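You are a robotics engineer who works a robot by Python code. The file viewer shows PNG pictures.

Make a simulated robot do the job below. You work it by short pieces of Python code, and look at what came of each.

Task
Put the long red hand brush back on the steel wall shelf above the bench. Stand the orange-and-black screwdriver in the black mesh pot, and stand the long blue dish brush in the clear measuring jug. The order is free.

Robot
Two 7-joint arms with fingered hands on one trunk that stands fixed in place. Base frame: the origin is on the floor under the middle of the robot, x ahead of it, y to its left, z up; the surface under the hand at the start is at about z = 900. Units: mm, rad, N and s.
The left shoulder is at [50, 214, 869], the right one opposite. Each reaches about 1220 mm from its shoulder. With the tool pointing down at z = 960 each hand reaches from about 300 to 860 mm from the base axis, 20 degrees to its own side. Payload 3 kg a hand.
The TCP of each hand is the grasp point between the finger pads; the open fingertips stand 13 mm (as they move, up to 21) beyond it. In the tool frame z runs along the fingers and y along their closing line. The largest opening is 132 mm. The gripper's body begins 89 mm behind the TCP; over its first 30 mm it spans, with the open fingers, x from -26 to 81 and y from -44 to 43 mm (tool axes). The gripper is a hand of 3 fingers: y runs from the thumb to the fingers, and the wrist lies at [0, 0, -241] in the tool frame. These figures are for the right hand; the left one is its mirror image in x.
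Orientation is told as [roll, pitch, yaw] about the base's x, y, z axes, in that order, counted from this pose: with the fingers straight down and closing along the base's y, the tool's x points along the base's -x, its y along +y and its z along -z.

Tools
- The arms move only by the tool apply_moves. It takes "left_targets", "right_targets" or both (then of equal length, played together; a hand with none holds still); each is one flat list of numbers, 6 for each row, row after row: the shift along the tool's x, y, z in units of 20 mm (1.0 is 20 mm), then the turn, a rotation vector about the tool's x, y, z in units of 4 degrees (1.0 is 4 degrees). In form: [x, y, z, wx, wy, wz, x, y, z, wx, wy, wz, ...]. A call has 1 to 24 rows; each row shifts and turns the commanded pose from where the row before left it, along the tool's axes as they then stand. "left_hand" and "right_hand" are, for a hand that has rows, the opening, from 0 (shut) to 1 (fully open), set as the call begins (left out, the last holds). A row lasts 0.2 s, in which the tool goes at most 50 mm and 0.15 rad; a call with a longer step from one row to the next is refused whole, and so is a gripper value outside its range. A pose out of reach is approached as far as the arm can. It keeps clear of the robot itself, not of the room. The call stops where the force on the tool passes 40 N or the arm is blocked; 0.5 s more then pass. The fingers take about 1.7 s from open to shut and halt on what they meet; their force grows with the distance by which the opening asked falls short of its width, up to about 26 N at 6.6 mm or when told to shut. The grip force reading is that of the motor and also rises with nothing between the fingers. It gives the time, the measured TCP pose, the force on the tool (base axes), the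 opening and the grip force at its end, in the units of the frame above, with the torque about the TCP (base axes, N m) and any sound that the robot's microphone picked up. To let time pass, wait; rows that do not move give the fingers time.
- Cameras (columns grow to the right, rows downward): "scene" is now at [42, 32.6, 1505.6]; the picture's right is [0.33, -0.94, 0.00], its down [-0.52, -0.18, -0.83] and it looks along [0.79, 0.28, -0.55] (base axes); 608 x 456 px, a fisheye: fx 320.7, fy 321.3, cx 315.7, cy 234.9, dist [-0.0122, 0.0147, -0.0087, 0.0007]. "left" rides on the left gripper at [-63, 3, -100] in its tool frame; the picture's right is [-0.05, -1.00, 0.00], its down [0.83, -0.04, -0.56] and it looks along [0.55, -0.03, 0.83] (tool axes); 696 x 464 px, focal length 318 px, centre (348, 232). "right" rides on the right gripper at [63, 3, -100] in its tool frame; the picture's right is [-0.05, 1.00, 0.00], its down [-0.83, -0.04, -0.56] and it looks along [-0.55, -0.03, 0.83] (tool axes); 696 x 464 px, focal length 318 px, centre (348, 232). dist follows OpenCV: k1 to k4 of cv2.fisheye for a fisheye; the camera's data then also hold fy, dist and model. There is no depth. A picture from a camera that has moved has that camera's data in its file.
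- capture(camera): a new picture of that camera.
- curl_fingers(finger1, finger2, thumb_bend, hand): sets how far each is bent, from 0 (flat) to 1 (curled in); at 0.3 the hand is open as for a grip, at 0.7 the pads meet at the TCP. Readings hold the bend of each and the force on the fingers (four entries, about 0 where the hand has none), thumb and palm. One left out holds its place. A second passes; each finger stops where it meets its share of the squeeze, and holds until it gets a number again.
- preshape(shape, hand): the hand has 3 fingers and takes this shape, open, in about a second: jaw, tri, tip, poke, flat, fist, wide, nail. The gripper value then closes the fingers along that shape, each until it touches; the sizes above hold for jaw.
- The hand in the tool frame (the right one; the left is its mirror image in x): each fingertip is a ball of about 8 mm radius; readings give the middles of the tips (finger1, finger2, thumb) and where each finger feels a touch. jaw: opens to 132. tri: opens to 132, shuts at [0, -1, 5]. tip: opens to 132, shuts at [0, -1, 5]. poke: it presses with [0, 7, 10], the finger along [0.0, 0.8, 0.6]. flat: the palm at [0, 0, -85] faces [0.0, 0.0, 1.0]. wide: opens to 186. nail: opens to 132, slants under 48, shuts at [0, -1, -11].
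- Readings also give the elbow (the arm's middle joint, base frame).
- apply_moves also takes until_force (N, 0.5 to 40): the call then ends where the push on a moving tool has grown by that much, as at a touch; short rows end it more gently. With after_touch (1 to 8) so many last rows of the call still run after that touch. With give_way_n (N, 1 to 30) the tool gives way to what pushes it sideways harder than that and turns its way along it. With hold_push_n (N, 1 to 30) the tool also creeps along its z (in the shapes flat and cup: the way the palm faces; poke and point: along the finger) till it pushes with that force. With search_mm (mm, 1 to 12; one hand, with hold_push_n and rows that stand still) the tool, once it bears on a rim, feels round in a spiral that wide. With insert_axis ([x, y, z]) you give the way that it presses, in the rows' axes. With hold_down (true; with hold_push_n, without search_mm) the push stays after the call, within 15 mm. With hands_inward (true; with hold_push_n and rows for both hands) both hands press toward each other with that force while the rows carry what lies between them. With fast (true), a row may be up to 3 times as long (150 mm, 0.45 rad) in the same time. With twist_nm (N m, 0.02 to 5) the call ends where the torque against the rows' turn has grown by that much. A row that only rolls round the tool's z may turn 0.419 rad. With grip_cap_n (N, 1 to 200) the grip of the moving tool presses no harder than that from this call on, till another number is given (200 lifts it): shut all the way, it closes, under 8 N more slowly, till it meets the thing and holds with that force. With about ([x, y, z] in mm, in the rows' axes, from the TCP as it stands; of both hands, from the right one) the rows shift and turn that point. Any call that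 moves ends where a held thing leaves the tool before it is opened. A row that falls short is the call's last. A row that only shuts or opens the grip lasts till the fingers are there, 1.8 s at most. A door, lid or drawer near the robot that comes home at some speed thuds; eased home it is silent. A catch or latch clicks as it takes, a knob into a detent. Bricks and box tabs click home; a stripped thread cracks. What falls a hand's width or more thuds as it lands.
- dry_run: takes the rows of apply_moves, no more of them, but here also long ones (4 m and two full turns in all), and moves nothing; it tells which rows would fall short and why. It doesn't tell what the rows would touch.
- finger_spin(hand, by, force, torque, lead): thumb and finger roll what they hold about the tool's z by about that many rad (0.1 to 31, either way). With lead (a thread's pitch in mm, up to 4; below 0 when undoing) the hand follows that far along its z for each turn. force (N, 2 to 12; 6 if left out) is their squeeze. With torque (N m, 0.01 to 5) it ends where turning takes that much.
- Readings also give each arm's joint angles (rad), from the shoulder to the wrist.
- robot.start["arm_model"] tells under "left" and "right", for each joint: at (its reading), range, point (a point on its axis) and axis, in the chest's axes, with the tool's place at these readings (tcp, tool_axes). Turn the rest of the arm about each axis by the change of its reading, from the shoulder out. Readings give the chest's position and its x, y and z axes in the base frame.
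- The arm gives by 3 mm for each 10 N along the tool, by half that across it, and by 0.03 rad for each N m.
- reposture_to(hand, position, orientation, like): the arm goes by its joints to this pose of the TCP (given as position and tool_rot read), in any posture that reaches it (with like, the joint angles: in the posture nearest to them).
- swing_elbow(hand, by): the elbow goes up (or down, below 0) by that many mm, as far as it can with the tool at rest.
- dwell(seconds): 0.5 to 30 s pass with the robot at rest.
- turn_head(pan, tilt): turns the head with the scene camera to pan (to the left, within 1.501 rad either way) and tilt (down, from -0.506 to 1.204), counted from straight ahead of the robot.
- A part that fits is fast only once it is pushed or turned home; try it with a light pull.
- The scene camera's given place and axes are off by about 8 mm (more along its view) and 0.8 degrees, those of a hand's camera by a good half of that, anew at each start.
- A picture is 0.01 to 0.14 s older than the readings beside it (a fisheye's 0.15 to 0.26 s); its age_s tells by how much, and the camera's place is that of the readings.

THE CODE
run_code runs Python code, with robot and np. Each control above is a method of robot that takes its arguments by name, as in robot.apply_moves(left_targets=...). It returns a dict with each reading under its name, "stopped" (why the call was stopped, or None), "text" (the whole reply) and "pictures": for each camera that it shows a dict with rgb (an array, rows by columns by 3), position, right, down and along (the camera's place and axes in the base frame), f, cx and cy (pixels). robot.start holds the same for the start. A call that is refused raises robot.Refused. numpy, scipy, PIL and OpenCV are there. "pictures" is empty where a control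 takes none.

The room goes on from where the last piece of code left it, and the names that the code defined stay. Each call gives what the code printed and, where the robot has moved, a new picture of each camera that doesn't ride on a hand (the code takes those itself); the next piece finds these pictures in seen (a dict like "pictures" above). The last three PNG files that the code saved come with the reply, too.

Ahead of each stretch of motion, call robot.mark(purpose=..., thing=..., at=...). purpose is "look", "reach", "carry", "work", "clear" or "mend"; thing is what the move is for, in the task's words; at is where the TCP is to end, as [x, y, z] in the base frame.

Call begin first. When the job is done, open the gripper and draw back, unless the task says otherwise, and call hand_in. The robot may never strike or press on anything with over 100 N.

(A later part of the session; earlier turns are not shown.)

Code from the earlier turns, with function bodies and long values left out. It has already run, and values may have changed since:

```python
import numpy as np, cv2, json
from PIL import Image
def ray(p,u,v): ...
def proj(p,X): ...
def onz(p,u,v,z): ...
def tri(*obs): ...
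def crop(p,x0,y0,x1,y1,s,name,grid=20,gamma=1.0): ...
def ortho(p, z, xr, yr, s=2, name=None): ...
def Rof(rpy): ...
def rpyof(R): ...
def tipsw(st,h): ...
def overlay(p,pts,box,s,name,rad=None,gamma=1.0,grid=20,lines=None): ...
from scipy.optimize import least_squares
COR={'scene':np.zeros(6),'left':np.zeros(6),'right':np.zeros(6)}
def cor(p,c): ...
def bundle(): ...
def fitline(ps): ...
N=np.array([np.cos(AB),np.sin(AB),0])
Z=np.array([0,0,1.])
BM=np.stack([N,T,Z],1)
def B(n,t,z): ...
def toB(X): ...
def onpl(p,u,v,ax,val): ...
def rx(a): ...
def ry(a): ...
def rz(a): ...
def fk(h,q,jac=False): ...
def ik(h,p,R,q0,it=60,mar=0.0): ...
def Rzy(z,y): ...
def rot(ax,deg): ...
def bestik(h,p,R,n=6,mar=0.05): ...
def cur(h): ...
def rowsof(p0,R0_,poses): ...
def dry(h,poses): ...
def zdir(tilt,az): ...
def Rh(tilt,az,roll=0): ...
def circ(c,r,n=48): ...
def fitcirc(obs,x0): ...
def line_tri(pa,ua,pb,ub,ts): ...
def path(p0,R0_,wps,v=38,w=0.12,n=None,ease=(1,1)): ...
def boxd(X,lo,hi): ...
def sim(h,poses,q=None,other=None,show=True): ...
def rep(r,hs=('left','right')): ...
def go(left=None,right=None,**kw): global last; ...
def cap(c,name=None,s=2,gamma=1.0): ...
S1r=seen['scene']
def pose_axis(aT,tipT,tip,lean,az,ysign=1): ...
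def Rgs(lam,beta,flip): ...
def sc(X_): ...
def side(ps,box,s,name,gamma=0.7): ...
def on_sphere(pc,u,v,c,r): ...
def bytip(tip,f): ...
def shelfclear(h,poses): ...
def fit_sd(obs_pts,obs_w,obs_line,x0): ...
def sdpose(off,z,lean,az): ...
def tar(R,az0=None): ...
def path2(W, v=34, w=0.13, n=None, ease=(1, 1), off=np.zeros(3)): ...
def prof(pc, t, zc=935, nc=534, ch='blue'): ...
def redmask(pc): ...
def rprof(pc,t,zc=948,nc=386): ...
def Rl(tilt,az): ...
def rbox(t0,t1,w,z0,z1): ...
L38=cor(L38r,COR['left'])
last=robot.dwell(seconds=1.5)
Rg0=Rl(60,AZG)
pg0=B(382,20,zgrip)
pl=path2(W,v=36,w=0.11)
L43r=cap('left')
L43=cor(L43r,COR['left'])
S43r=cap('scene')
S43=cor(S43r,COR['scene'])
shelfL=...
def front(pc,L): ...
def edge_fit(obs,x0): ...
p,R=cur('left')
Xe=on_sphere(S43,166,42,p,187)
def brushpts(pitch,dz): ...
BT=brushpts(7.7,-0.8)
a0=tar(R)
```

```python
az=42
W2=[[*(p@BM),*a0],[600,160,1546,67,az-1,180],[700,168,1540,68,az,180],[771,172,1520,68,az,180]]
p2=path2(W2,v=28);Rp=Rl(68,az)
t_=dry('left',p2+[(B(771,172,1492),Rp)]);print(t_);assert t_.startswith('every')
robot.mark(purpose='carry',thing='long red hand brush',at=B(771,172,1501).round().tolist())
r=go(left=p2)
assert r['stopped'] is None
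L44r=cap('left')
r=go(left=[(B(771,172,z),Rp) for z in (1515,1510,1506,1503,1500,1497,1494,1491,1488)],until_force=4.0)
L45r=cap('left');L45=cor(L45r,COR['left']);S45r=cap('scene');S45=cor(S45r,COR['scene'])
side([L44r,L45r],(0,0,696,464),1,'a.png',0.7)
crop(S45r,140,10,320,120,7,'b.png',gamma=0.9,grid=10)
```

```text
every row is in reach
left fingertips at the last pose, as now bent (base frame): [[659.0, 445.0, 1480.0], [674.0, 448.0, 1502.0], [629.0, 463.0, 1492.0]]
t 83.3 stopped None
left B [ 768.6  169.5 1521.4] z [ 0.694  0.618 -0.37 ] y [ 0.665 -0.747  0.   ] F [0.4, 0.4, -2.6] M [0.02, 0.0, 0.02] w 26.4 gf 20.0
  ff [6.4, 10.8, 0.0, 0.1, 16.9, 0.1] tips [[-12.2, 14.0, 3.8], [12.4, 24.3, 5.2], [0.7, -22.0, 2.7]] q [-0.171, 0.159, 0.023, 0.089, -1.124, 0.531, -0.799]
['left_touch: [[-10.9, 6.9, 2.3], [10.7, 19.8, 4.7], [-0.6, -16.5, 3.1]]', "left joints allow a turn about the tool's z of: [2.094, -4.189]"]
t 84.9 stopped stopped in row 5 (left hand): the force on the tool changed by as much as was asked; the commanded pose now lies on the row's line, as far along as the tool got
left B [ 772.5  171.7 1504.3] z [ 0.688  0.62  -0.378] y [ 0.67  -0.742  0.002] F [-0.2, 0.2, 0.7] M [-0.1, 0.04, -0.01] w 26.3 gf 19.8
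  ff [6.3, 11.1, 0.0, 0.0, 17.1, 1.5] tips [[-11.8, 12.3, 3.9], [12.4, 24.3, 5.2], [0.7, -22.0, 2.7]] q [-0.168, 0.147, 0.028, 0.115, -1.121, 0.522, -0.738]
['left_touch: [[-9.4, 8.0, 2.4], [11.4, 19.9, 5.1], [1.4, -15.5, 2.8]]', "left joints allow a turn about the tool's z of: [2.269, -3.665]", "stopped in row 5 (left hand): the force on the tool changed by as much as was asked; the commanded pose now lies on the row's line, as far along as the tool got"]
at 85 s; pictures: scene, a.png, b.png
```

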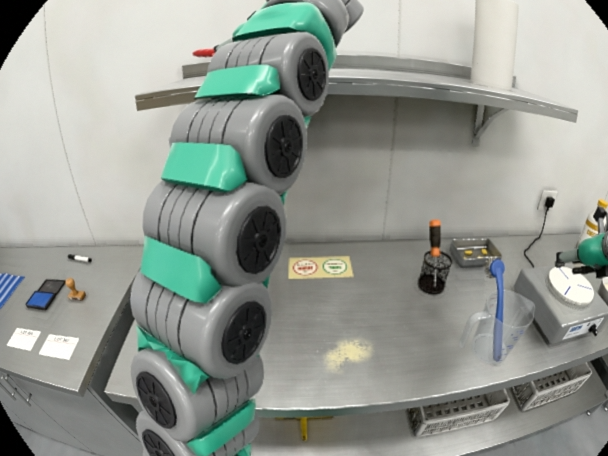

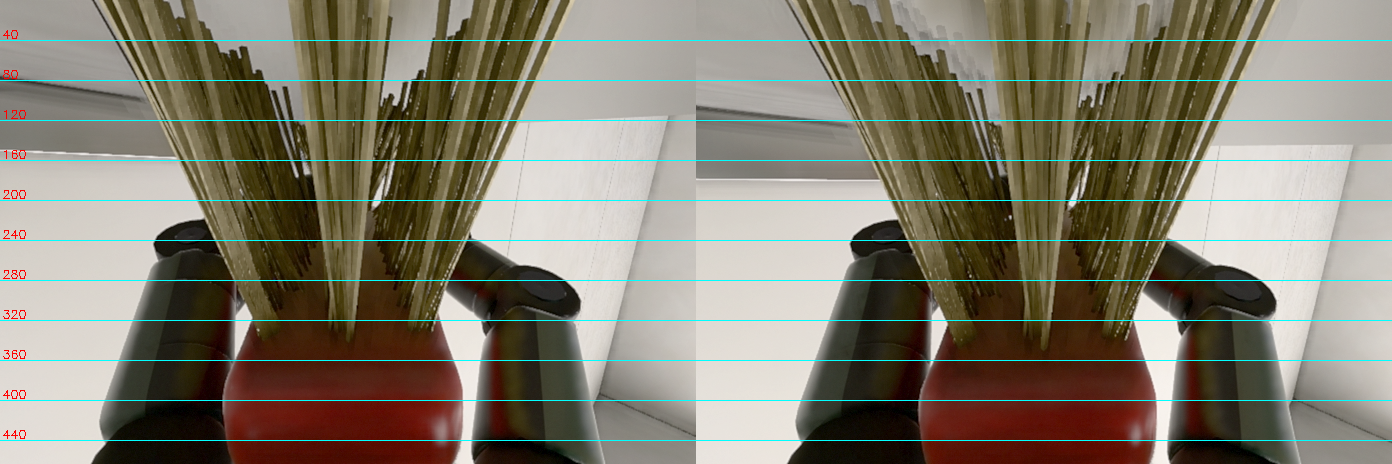

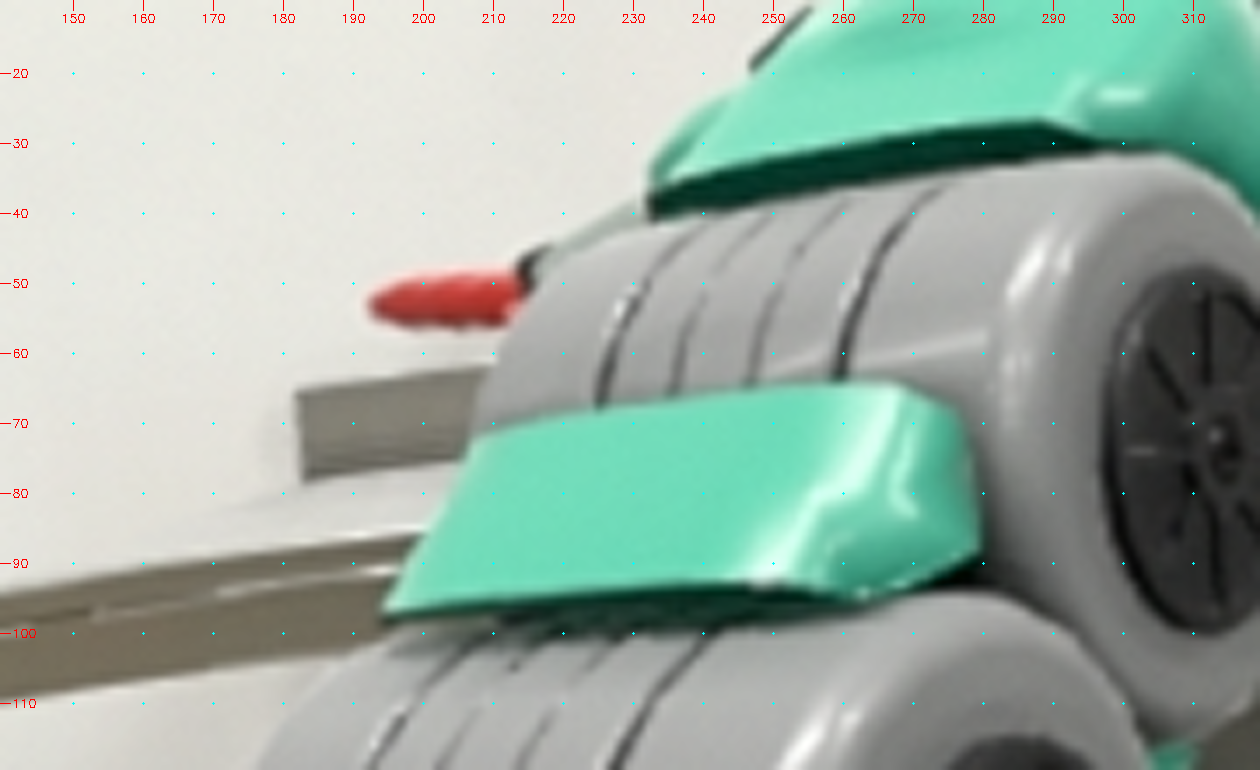

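```python
p,R=cur('left');print(toB(on_sphere(S45,192,53,p,187)))
robot.mark(purpose='clear',thing='long red hand brush',at=B(500,60,1480).round().tolist())
r=go(left=[(p,R)],left_hand=0.5)
L46r=cap('left','a.png',gamma=0.7)
```

```text
[ 903.   304.4 1522.3]
t 86.2 stopped None
left B [ 772.4  171.4 1504.3] z [ 0.688  0.618 -0.38 ] y [ 0.669 -0.743  0.002] F [-0.4, -0.8, 1.8] M [-0.16, 0.11, 0.02] w 65.0 gf 0.2
  ff [0.0, 0.1, 0.0, 0.0, 0.0, 1.7] tips [[-11.7, 39.9, 4.7], [11.7, 40.6, 5.8], [-0.6, -41.8, 4.3]] q [-0.169, 0.147, 0.028, 0.113, -1.121, 0.522, -0.74]
["left joints allow a turn about the tool's z of: [2.269, -3.665]"]
at 86 s; pictures: scene, a.png
```

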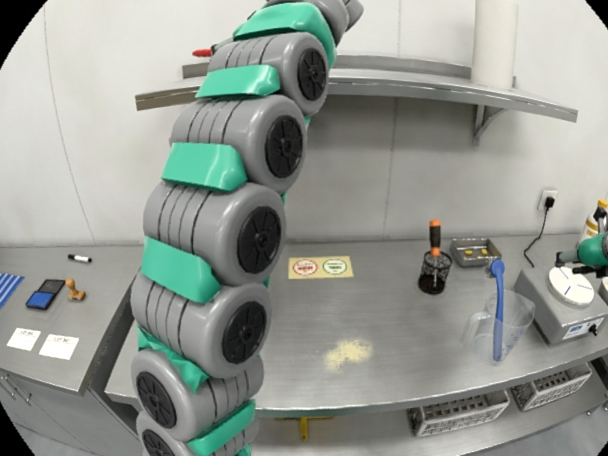

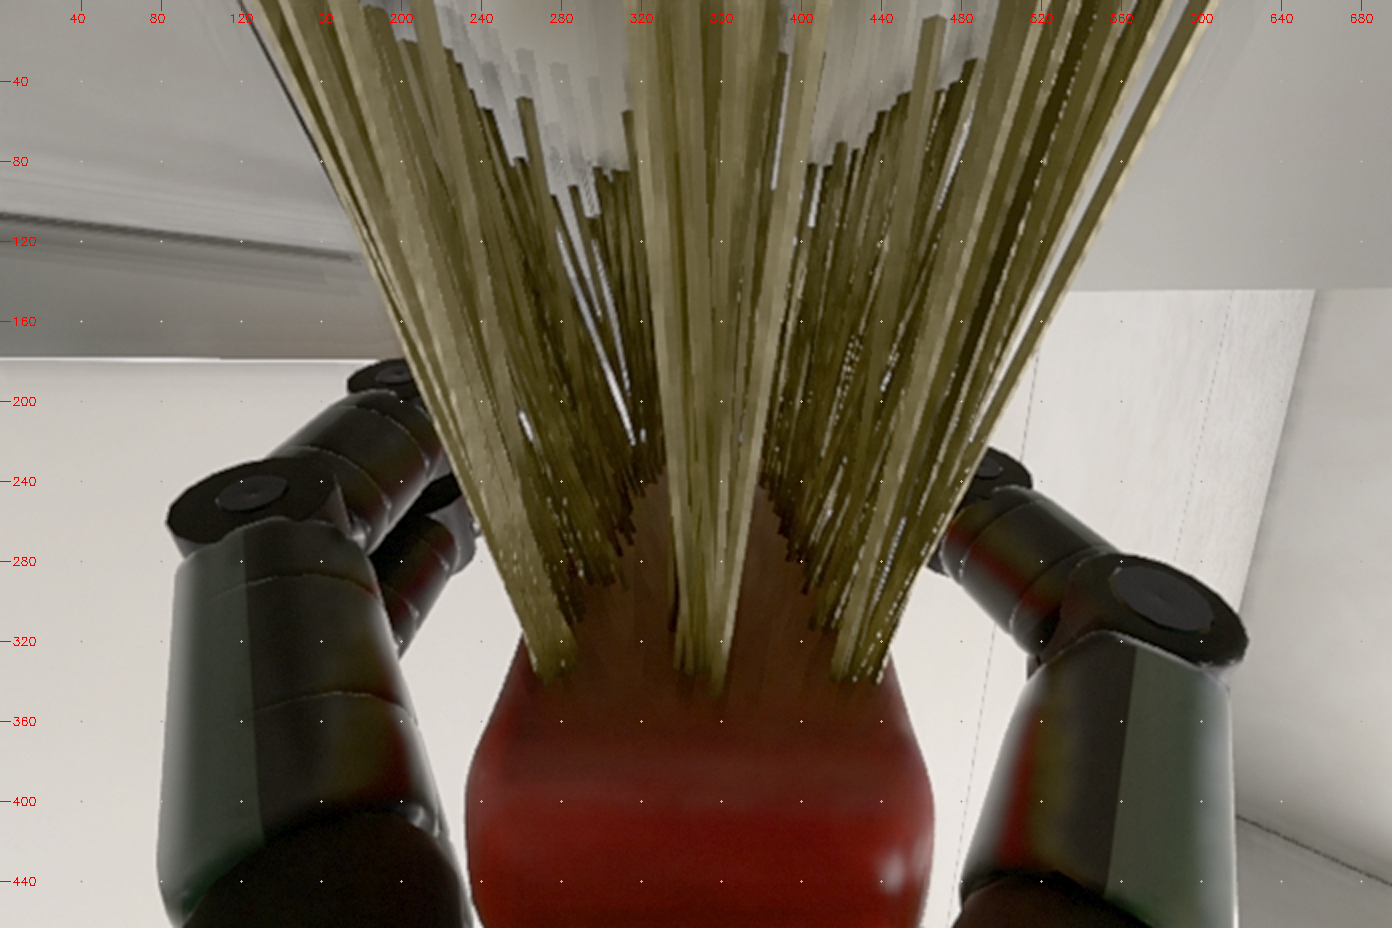

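```python
p,R=cur('left');a0=tar(R);a0[2]%=360;hh=rot(Z,a0[1])@N
W=[[*(p@BM),*a0],[*((p+10*Z-7*hh)@BM),*a0],[*((p+45*Z-75*hh)@BM),66,40,180],[640,112,1568,64,32,180],[530,130,1565,62,25,180]]
pl=path2(W,v=30);q=sim('left',pl);t_=dry('left',pl);print(t_);assert t_.startswith('every')
robot.mark(purpose='clear',thing='long red hand brush',at=B(530,130,1565).round().tolist())
r=go(left=pl)
L47r=cap('left');L47=cor(L47r,COR['left']);S47r=cap('scene');S47=cor(S47r,COR['scene'])
crop(L47r,0,0,696,464,2,'a.png',grid=40,gamma=0.8)
crop(S47r,120,0,360,130,5,'b.png',gamma=0.9,grid=20)
crop(S47r,390,200,590,380,5,'c.png',gamma=0.9,grid=20)
```

```text
0 [768.0, 168.0, 1513.0] [-0.17, 0.16, 0.02, 0.1, -1.12, 0.53, -0.78] err 0 0.0 shelf 85 14 arm 289
1 [757.0, 155.0, 1526.0] [-0.18, 0.17, 0.01, 0.07, -1.11, 0.55, -0.83] err 0 0.0 shelf 99 14 arm 289
2 [740.0, 136.0, 1538.0] [-0.19, 0.18, -0.01, 0.03, -1.11, 0.58, -0.91] err 0 0.0 shelf 116 14 arm 289
3 [718.0, 122.0, 1549.0] [-0.2, 0.19, -0.03, 0.01, -1.1, 0.61, -0.96] err 0 0.0 shelf 135 14 arm 289
4 [692.0, 116.0, 1558.0] [-0.23, 0.15, -0.03, 0.04, -1.07, 0.6, -0.94] err 0 0.0 shelf 157 14 arm 289
5 [665.0, 113.0, 1565.0] [-0.26, 0.11, -0.03, 0.08, -1.04, 0.6, -0.92] err 0 0.0 shelf 181 14 arm 289
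6 [636.0, 112.0, 1568.0] [-0.29, 0.08, -0.03, 0.11, -1.0, 0.59, -0.89] err 0 0.0 shelf 203 14 arm 290
7 [608.0, 114.0, 1568.0] [-0.32, 0.04, -0.03, 0.14, -0.98, 0.59, -0.87] err 0 0.0 shelf 224 14 arm 290
8 [580.0, 117.0, 1568.0] [-0.35, 0.02, -0.04, 0.17, -0.95, 0.59, -0.86] err 0 0.0 shelf 246 14 arm 291
9 [555.0, 123.0, 1567.0] [-0.37, -0.01, -0.04, 0.19, -0.93, 0.59, -0.85] err 0 0.0 shelf 266 14 arm 291
10 [538.0, 127.0, 1566.0] [-0.38, -0.02, -0.05, 0.2, -0.92, 0.59, -0.85] err 0 0.0 shelf 280 14 arm 292
11 [530.0, 130.0, 1565.0] [-0.38, -0.03, -0.05, 0.21, -0.91, 0.59, -0.85] err 0 0.0 shelf 286 14 arm 292
every row is in reach
left fingertips at the last pose, as now bent (base frame): [[469.0, 295.0, 1552.0], [477.0, 303.0, 1573.0], [412.0, 354.0, 1563.0]]
t 89.1 stopped None
left B [ 530.7  130.3 1566.4] z [ 0.799  0.38  -0.465] y [ 0.427 -0.904 -0.004] F [1.0, -0.4, -0.7] M [0.07, 0.02, 0.06] w 65.2 gf 0.0
  ff [0.1, 0.0, 0.1, 0.1, 0.0, 0.0] tips [[-12.4, 40.2, 5.1], [11.7, 40.6, 5.8], [-0.6, -41.8, 4.3]] q [-0.339, -0.033, -0.058, 0.208, -0.873, 0.583, -0.86]
["left joints allow a turn about the tool's z of: [2.269, -4.014]"]
at 89 s; pictures: scene, a.png, b.png, c.png
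```

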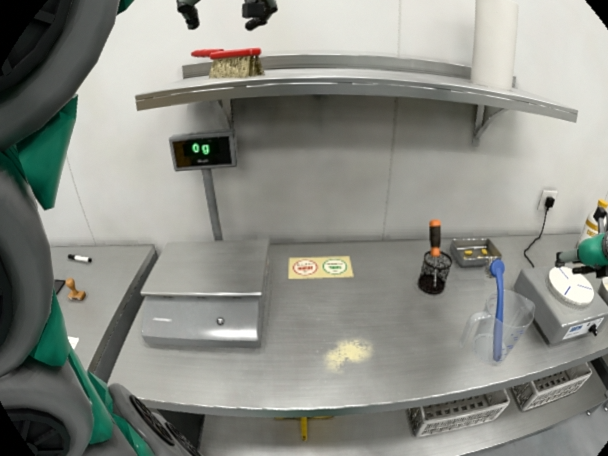

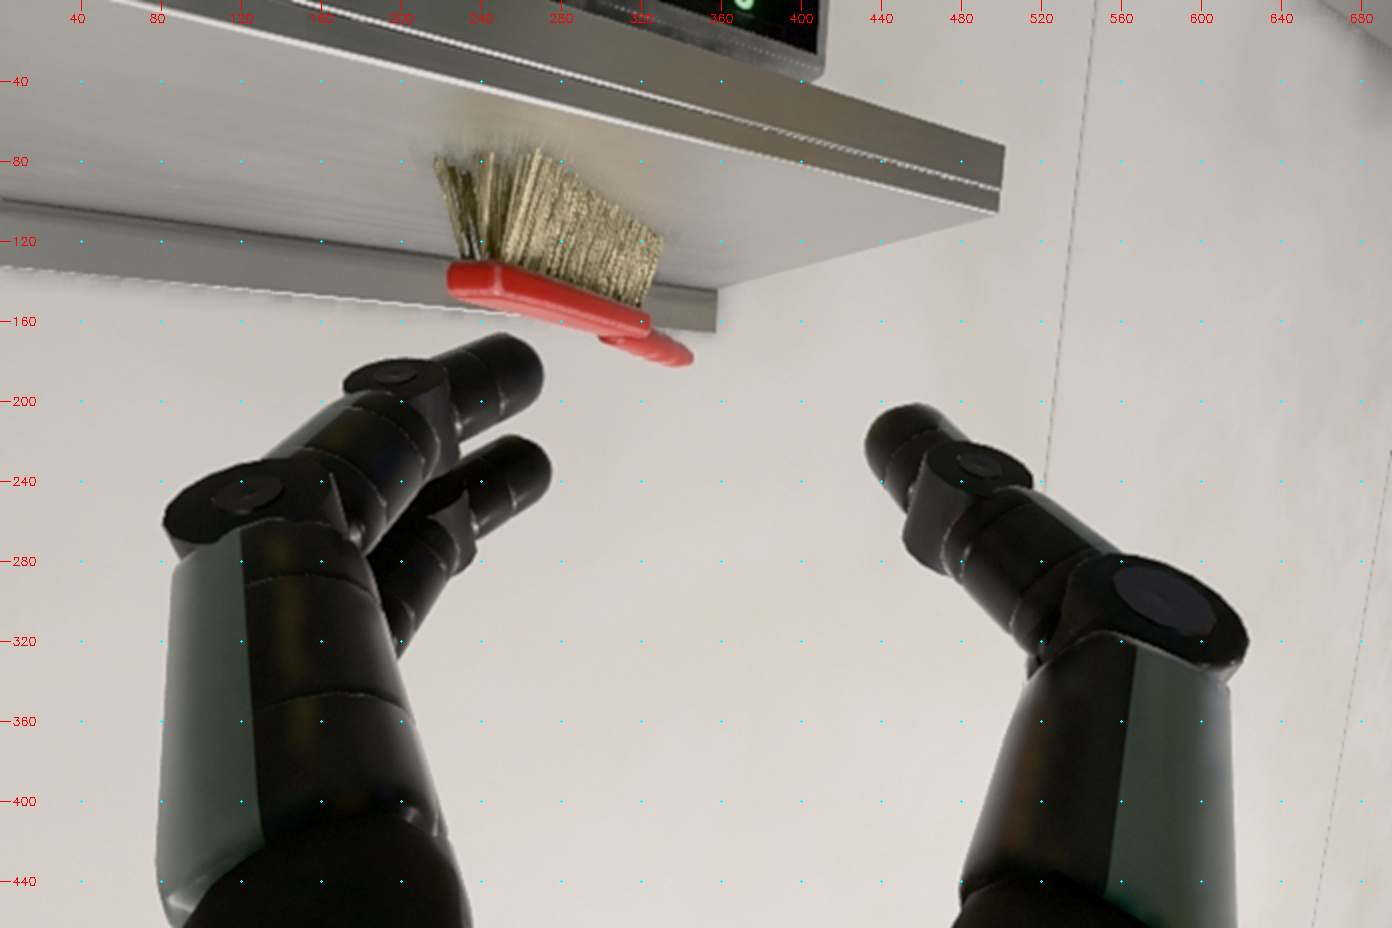

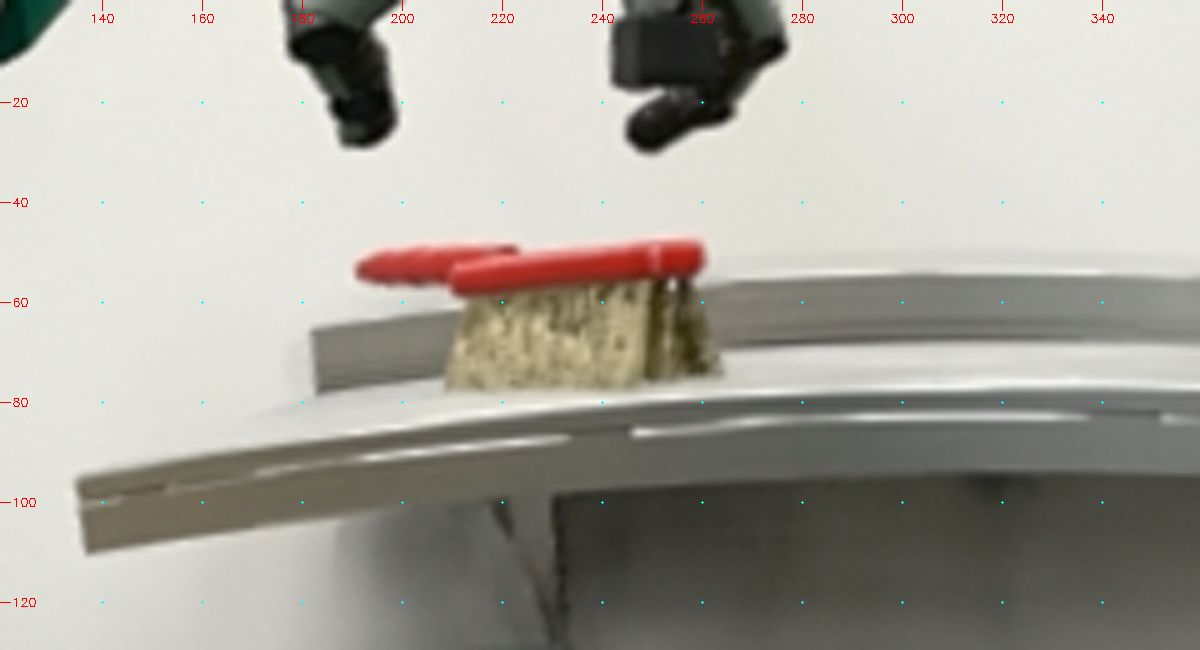

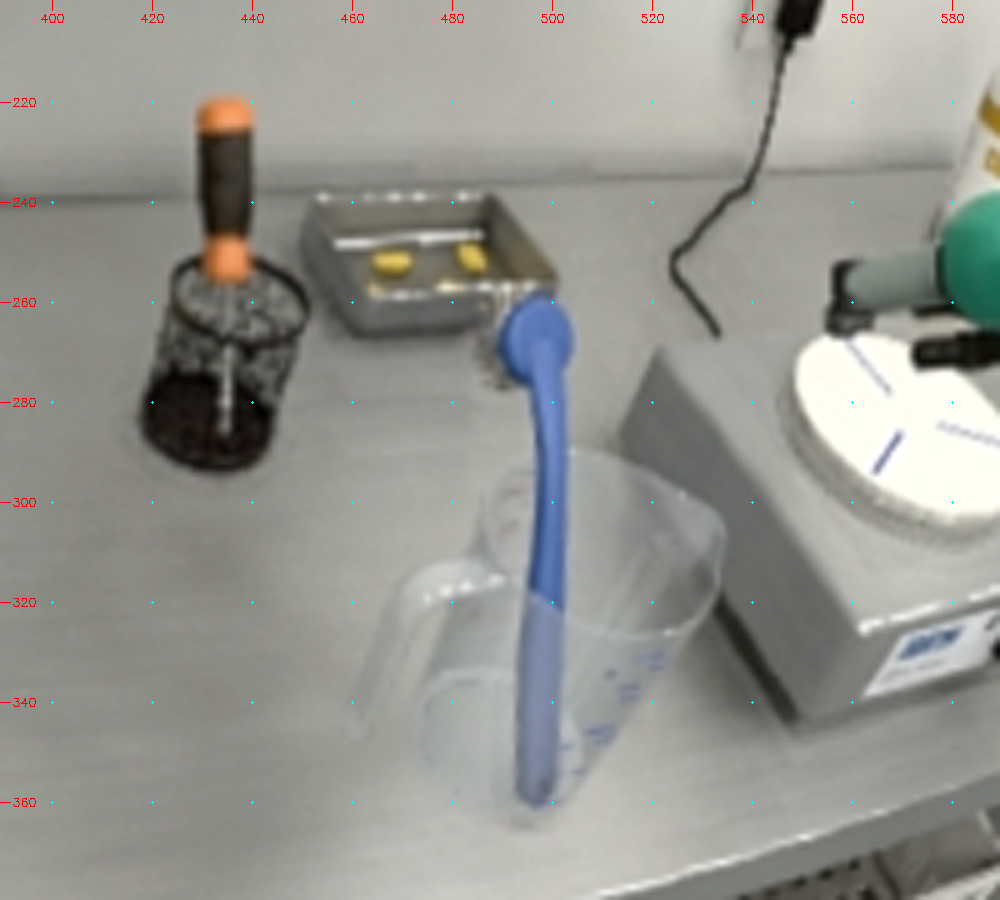

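```python
robot.mark(purpose='clear',thing='both hands',at=list(last['right_position']))
r=go(left=[cur('left')],right=[cur('right')],left_hand=1.0,right_hand=1.0)
S48r=cap('scene');R48r=cap('right','a.png',gamma=1.0);S48=cor(S48r,COR['scene']);R48=cor(R48r,COR['right'])
im=np.concatenate([S1r['rgb'],S48r['rgb']],1);Image.fromarray(cv2.resize(im,None,fx=1.3,fy=1.3,interpolation=cv2.INTER_CUBIC)).save('b.png')
print('bristle corner',toB(onz(L47,268,73,1457)),'shelf edge',toB(onz(L47,268,48,1457)),'handle end',toB(tri((L47,346,178),(S47,191,53.5))[0]))
```

```text
t 90.6 stopped None
left B [ 530.4  130.5 1566. ] z [ 0.803  0.375 -0.462] y [ 0.421 -0.907 -0.005] F [-0.3, 0.1, -0.1] M [0.0, 0.03, -0.02] w 131.6 gf 0.2
  ff [0.1, 0.0, 0.1, 0.0, 0.0, 0.1] tips [[-11.9, 74.2, 6.3], [11.8, 73.9, 5.4], [0.7, -76.0, 4.3]] q [-0.34, -0.035, -0.056, 0.209, -0.871, 0.581, -0.86]
right B [ 430.7 -520.6 1170.8] z [ 0.65  -0.172 -0.74 ] y [-0.252 -0.968  0.004] F [0.5, -0.1, -0.7] M [-0.03, -0.01, 0.0] w 131.3 gf 0.0
  ff [0.1, 0.1, 0.0, 0.0, 0.0, 0.0] tips [[12.2, 74.1, 4.5], [-11.9, 74.6, 4.9], [0.4, -75.1, 4.4]] q [0.188, -0.028, 0.199, 0.469, -0.185, 0.218, 1.236]
["left joints allow a turn about the tool's z of: [2.269, -4.014]", "right joints allow a turn about the tool's z of: [2.443, -4.887]"]
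bristle corner [ 695.8  134.8 1457. ] shelf edge [ 650.4  124.7 1457. ] handle end [ 890.1  303.9 1523. ]
at 91 s; pictures: scene, a.png, b.png
```

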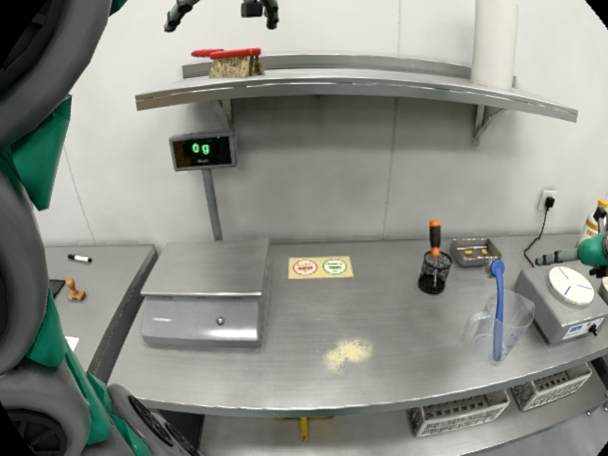

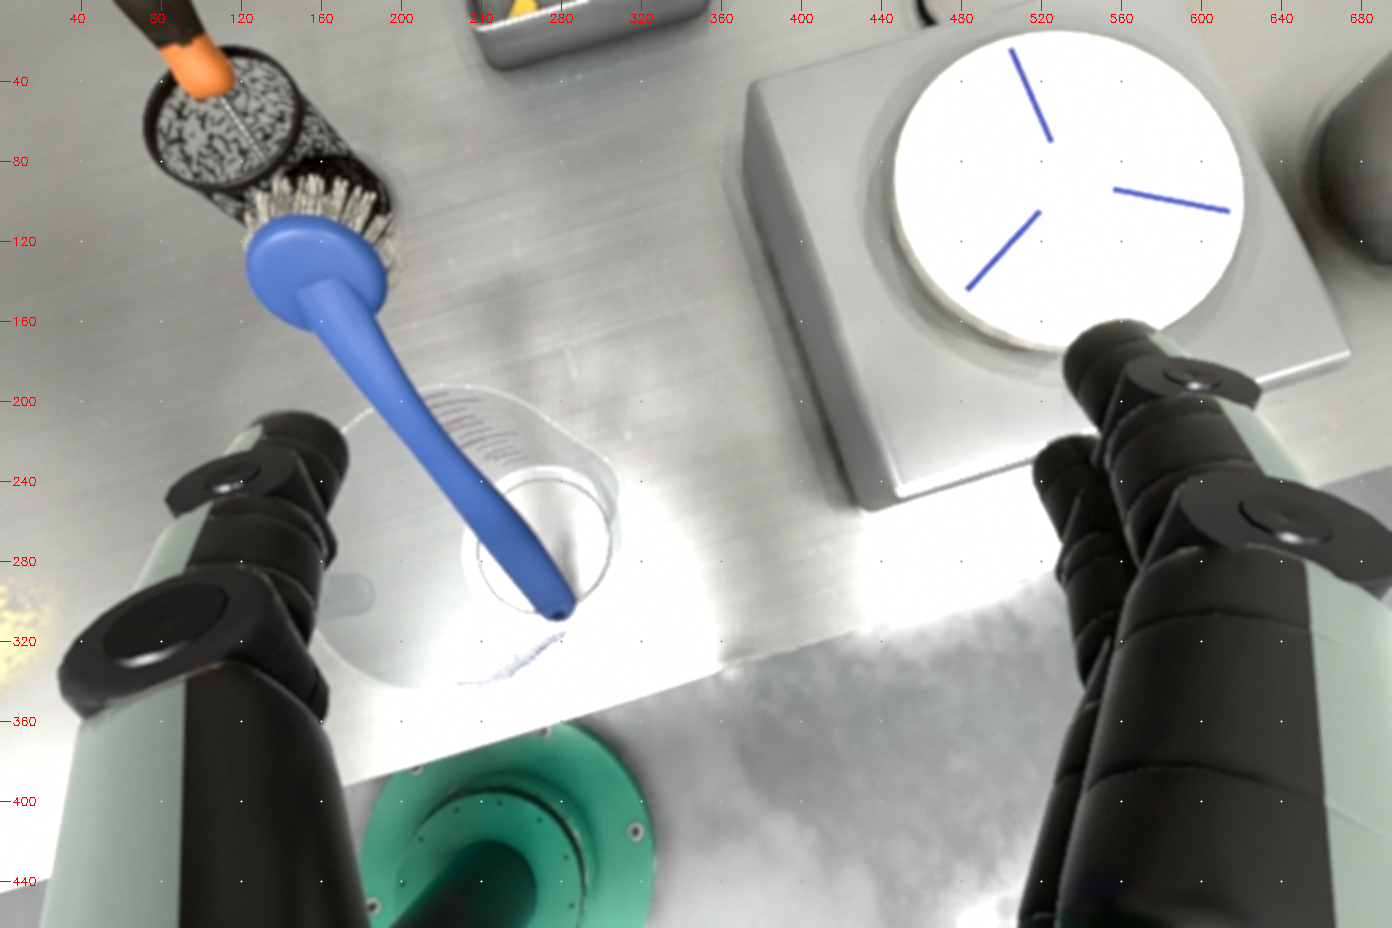

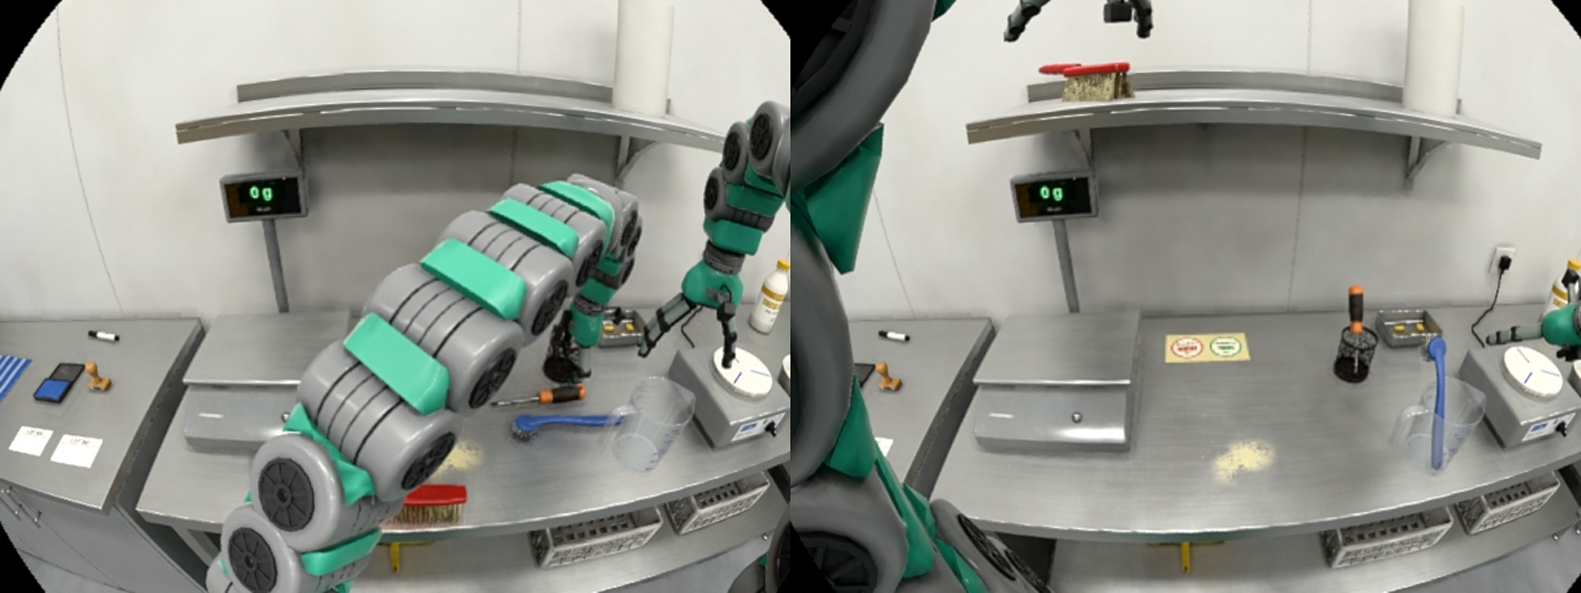

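Request:
hand_in()

```text
Handed in.
```

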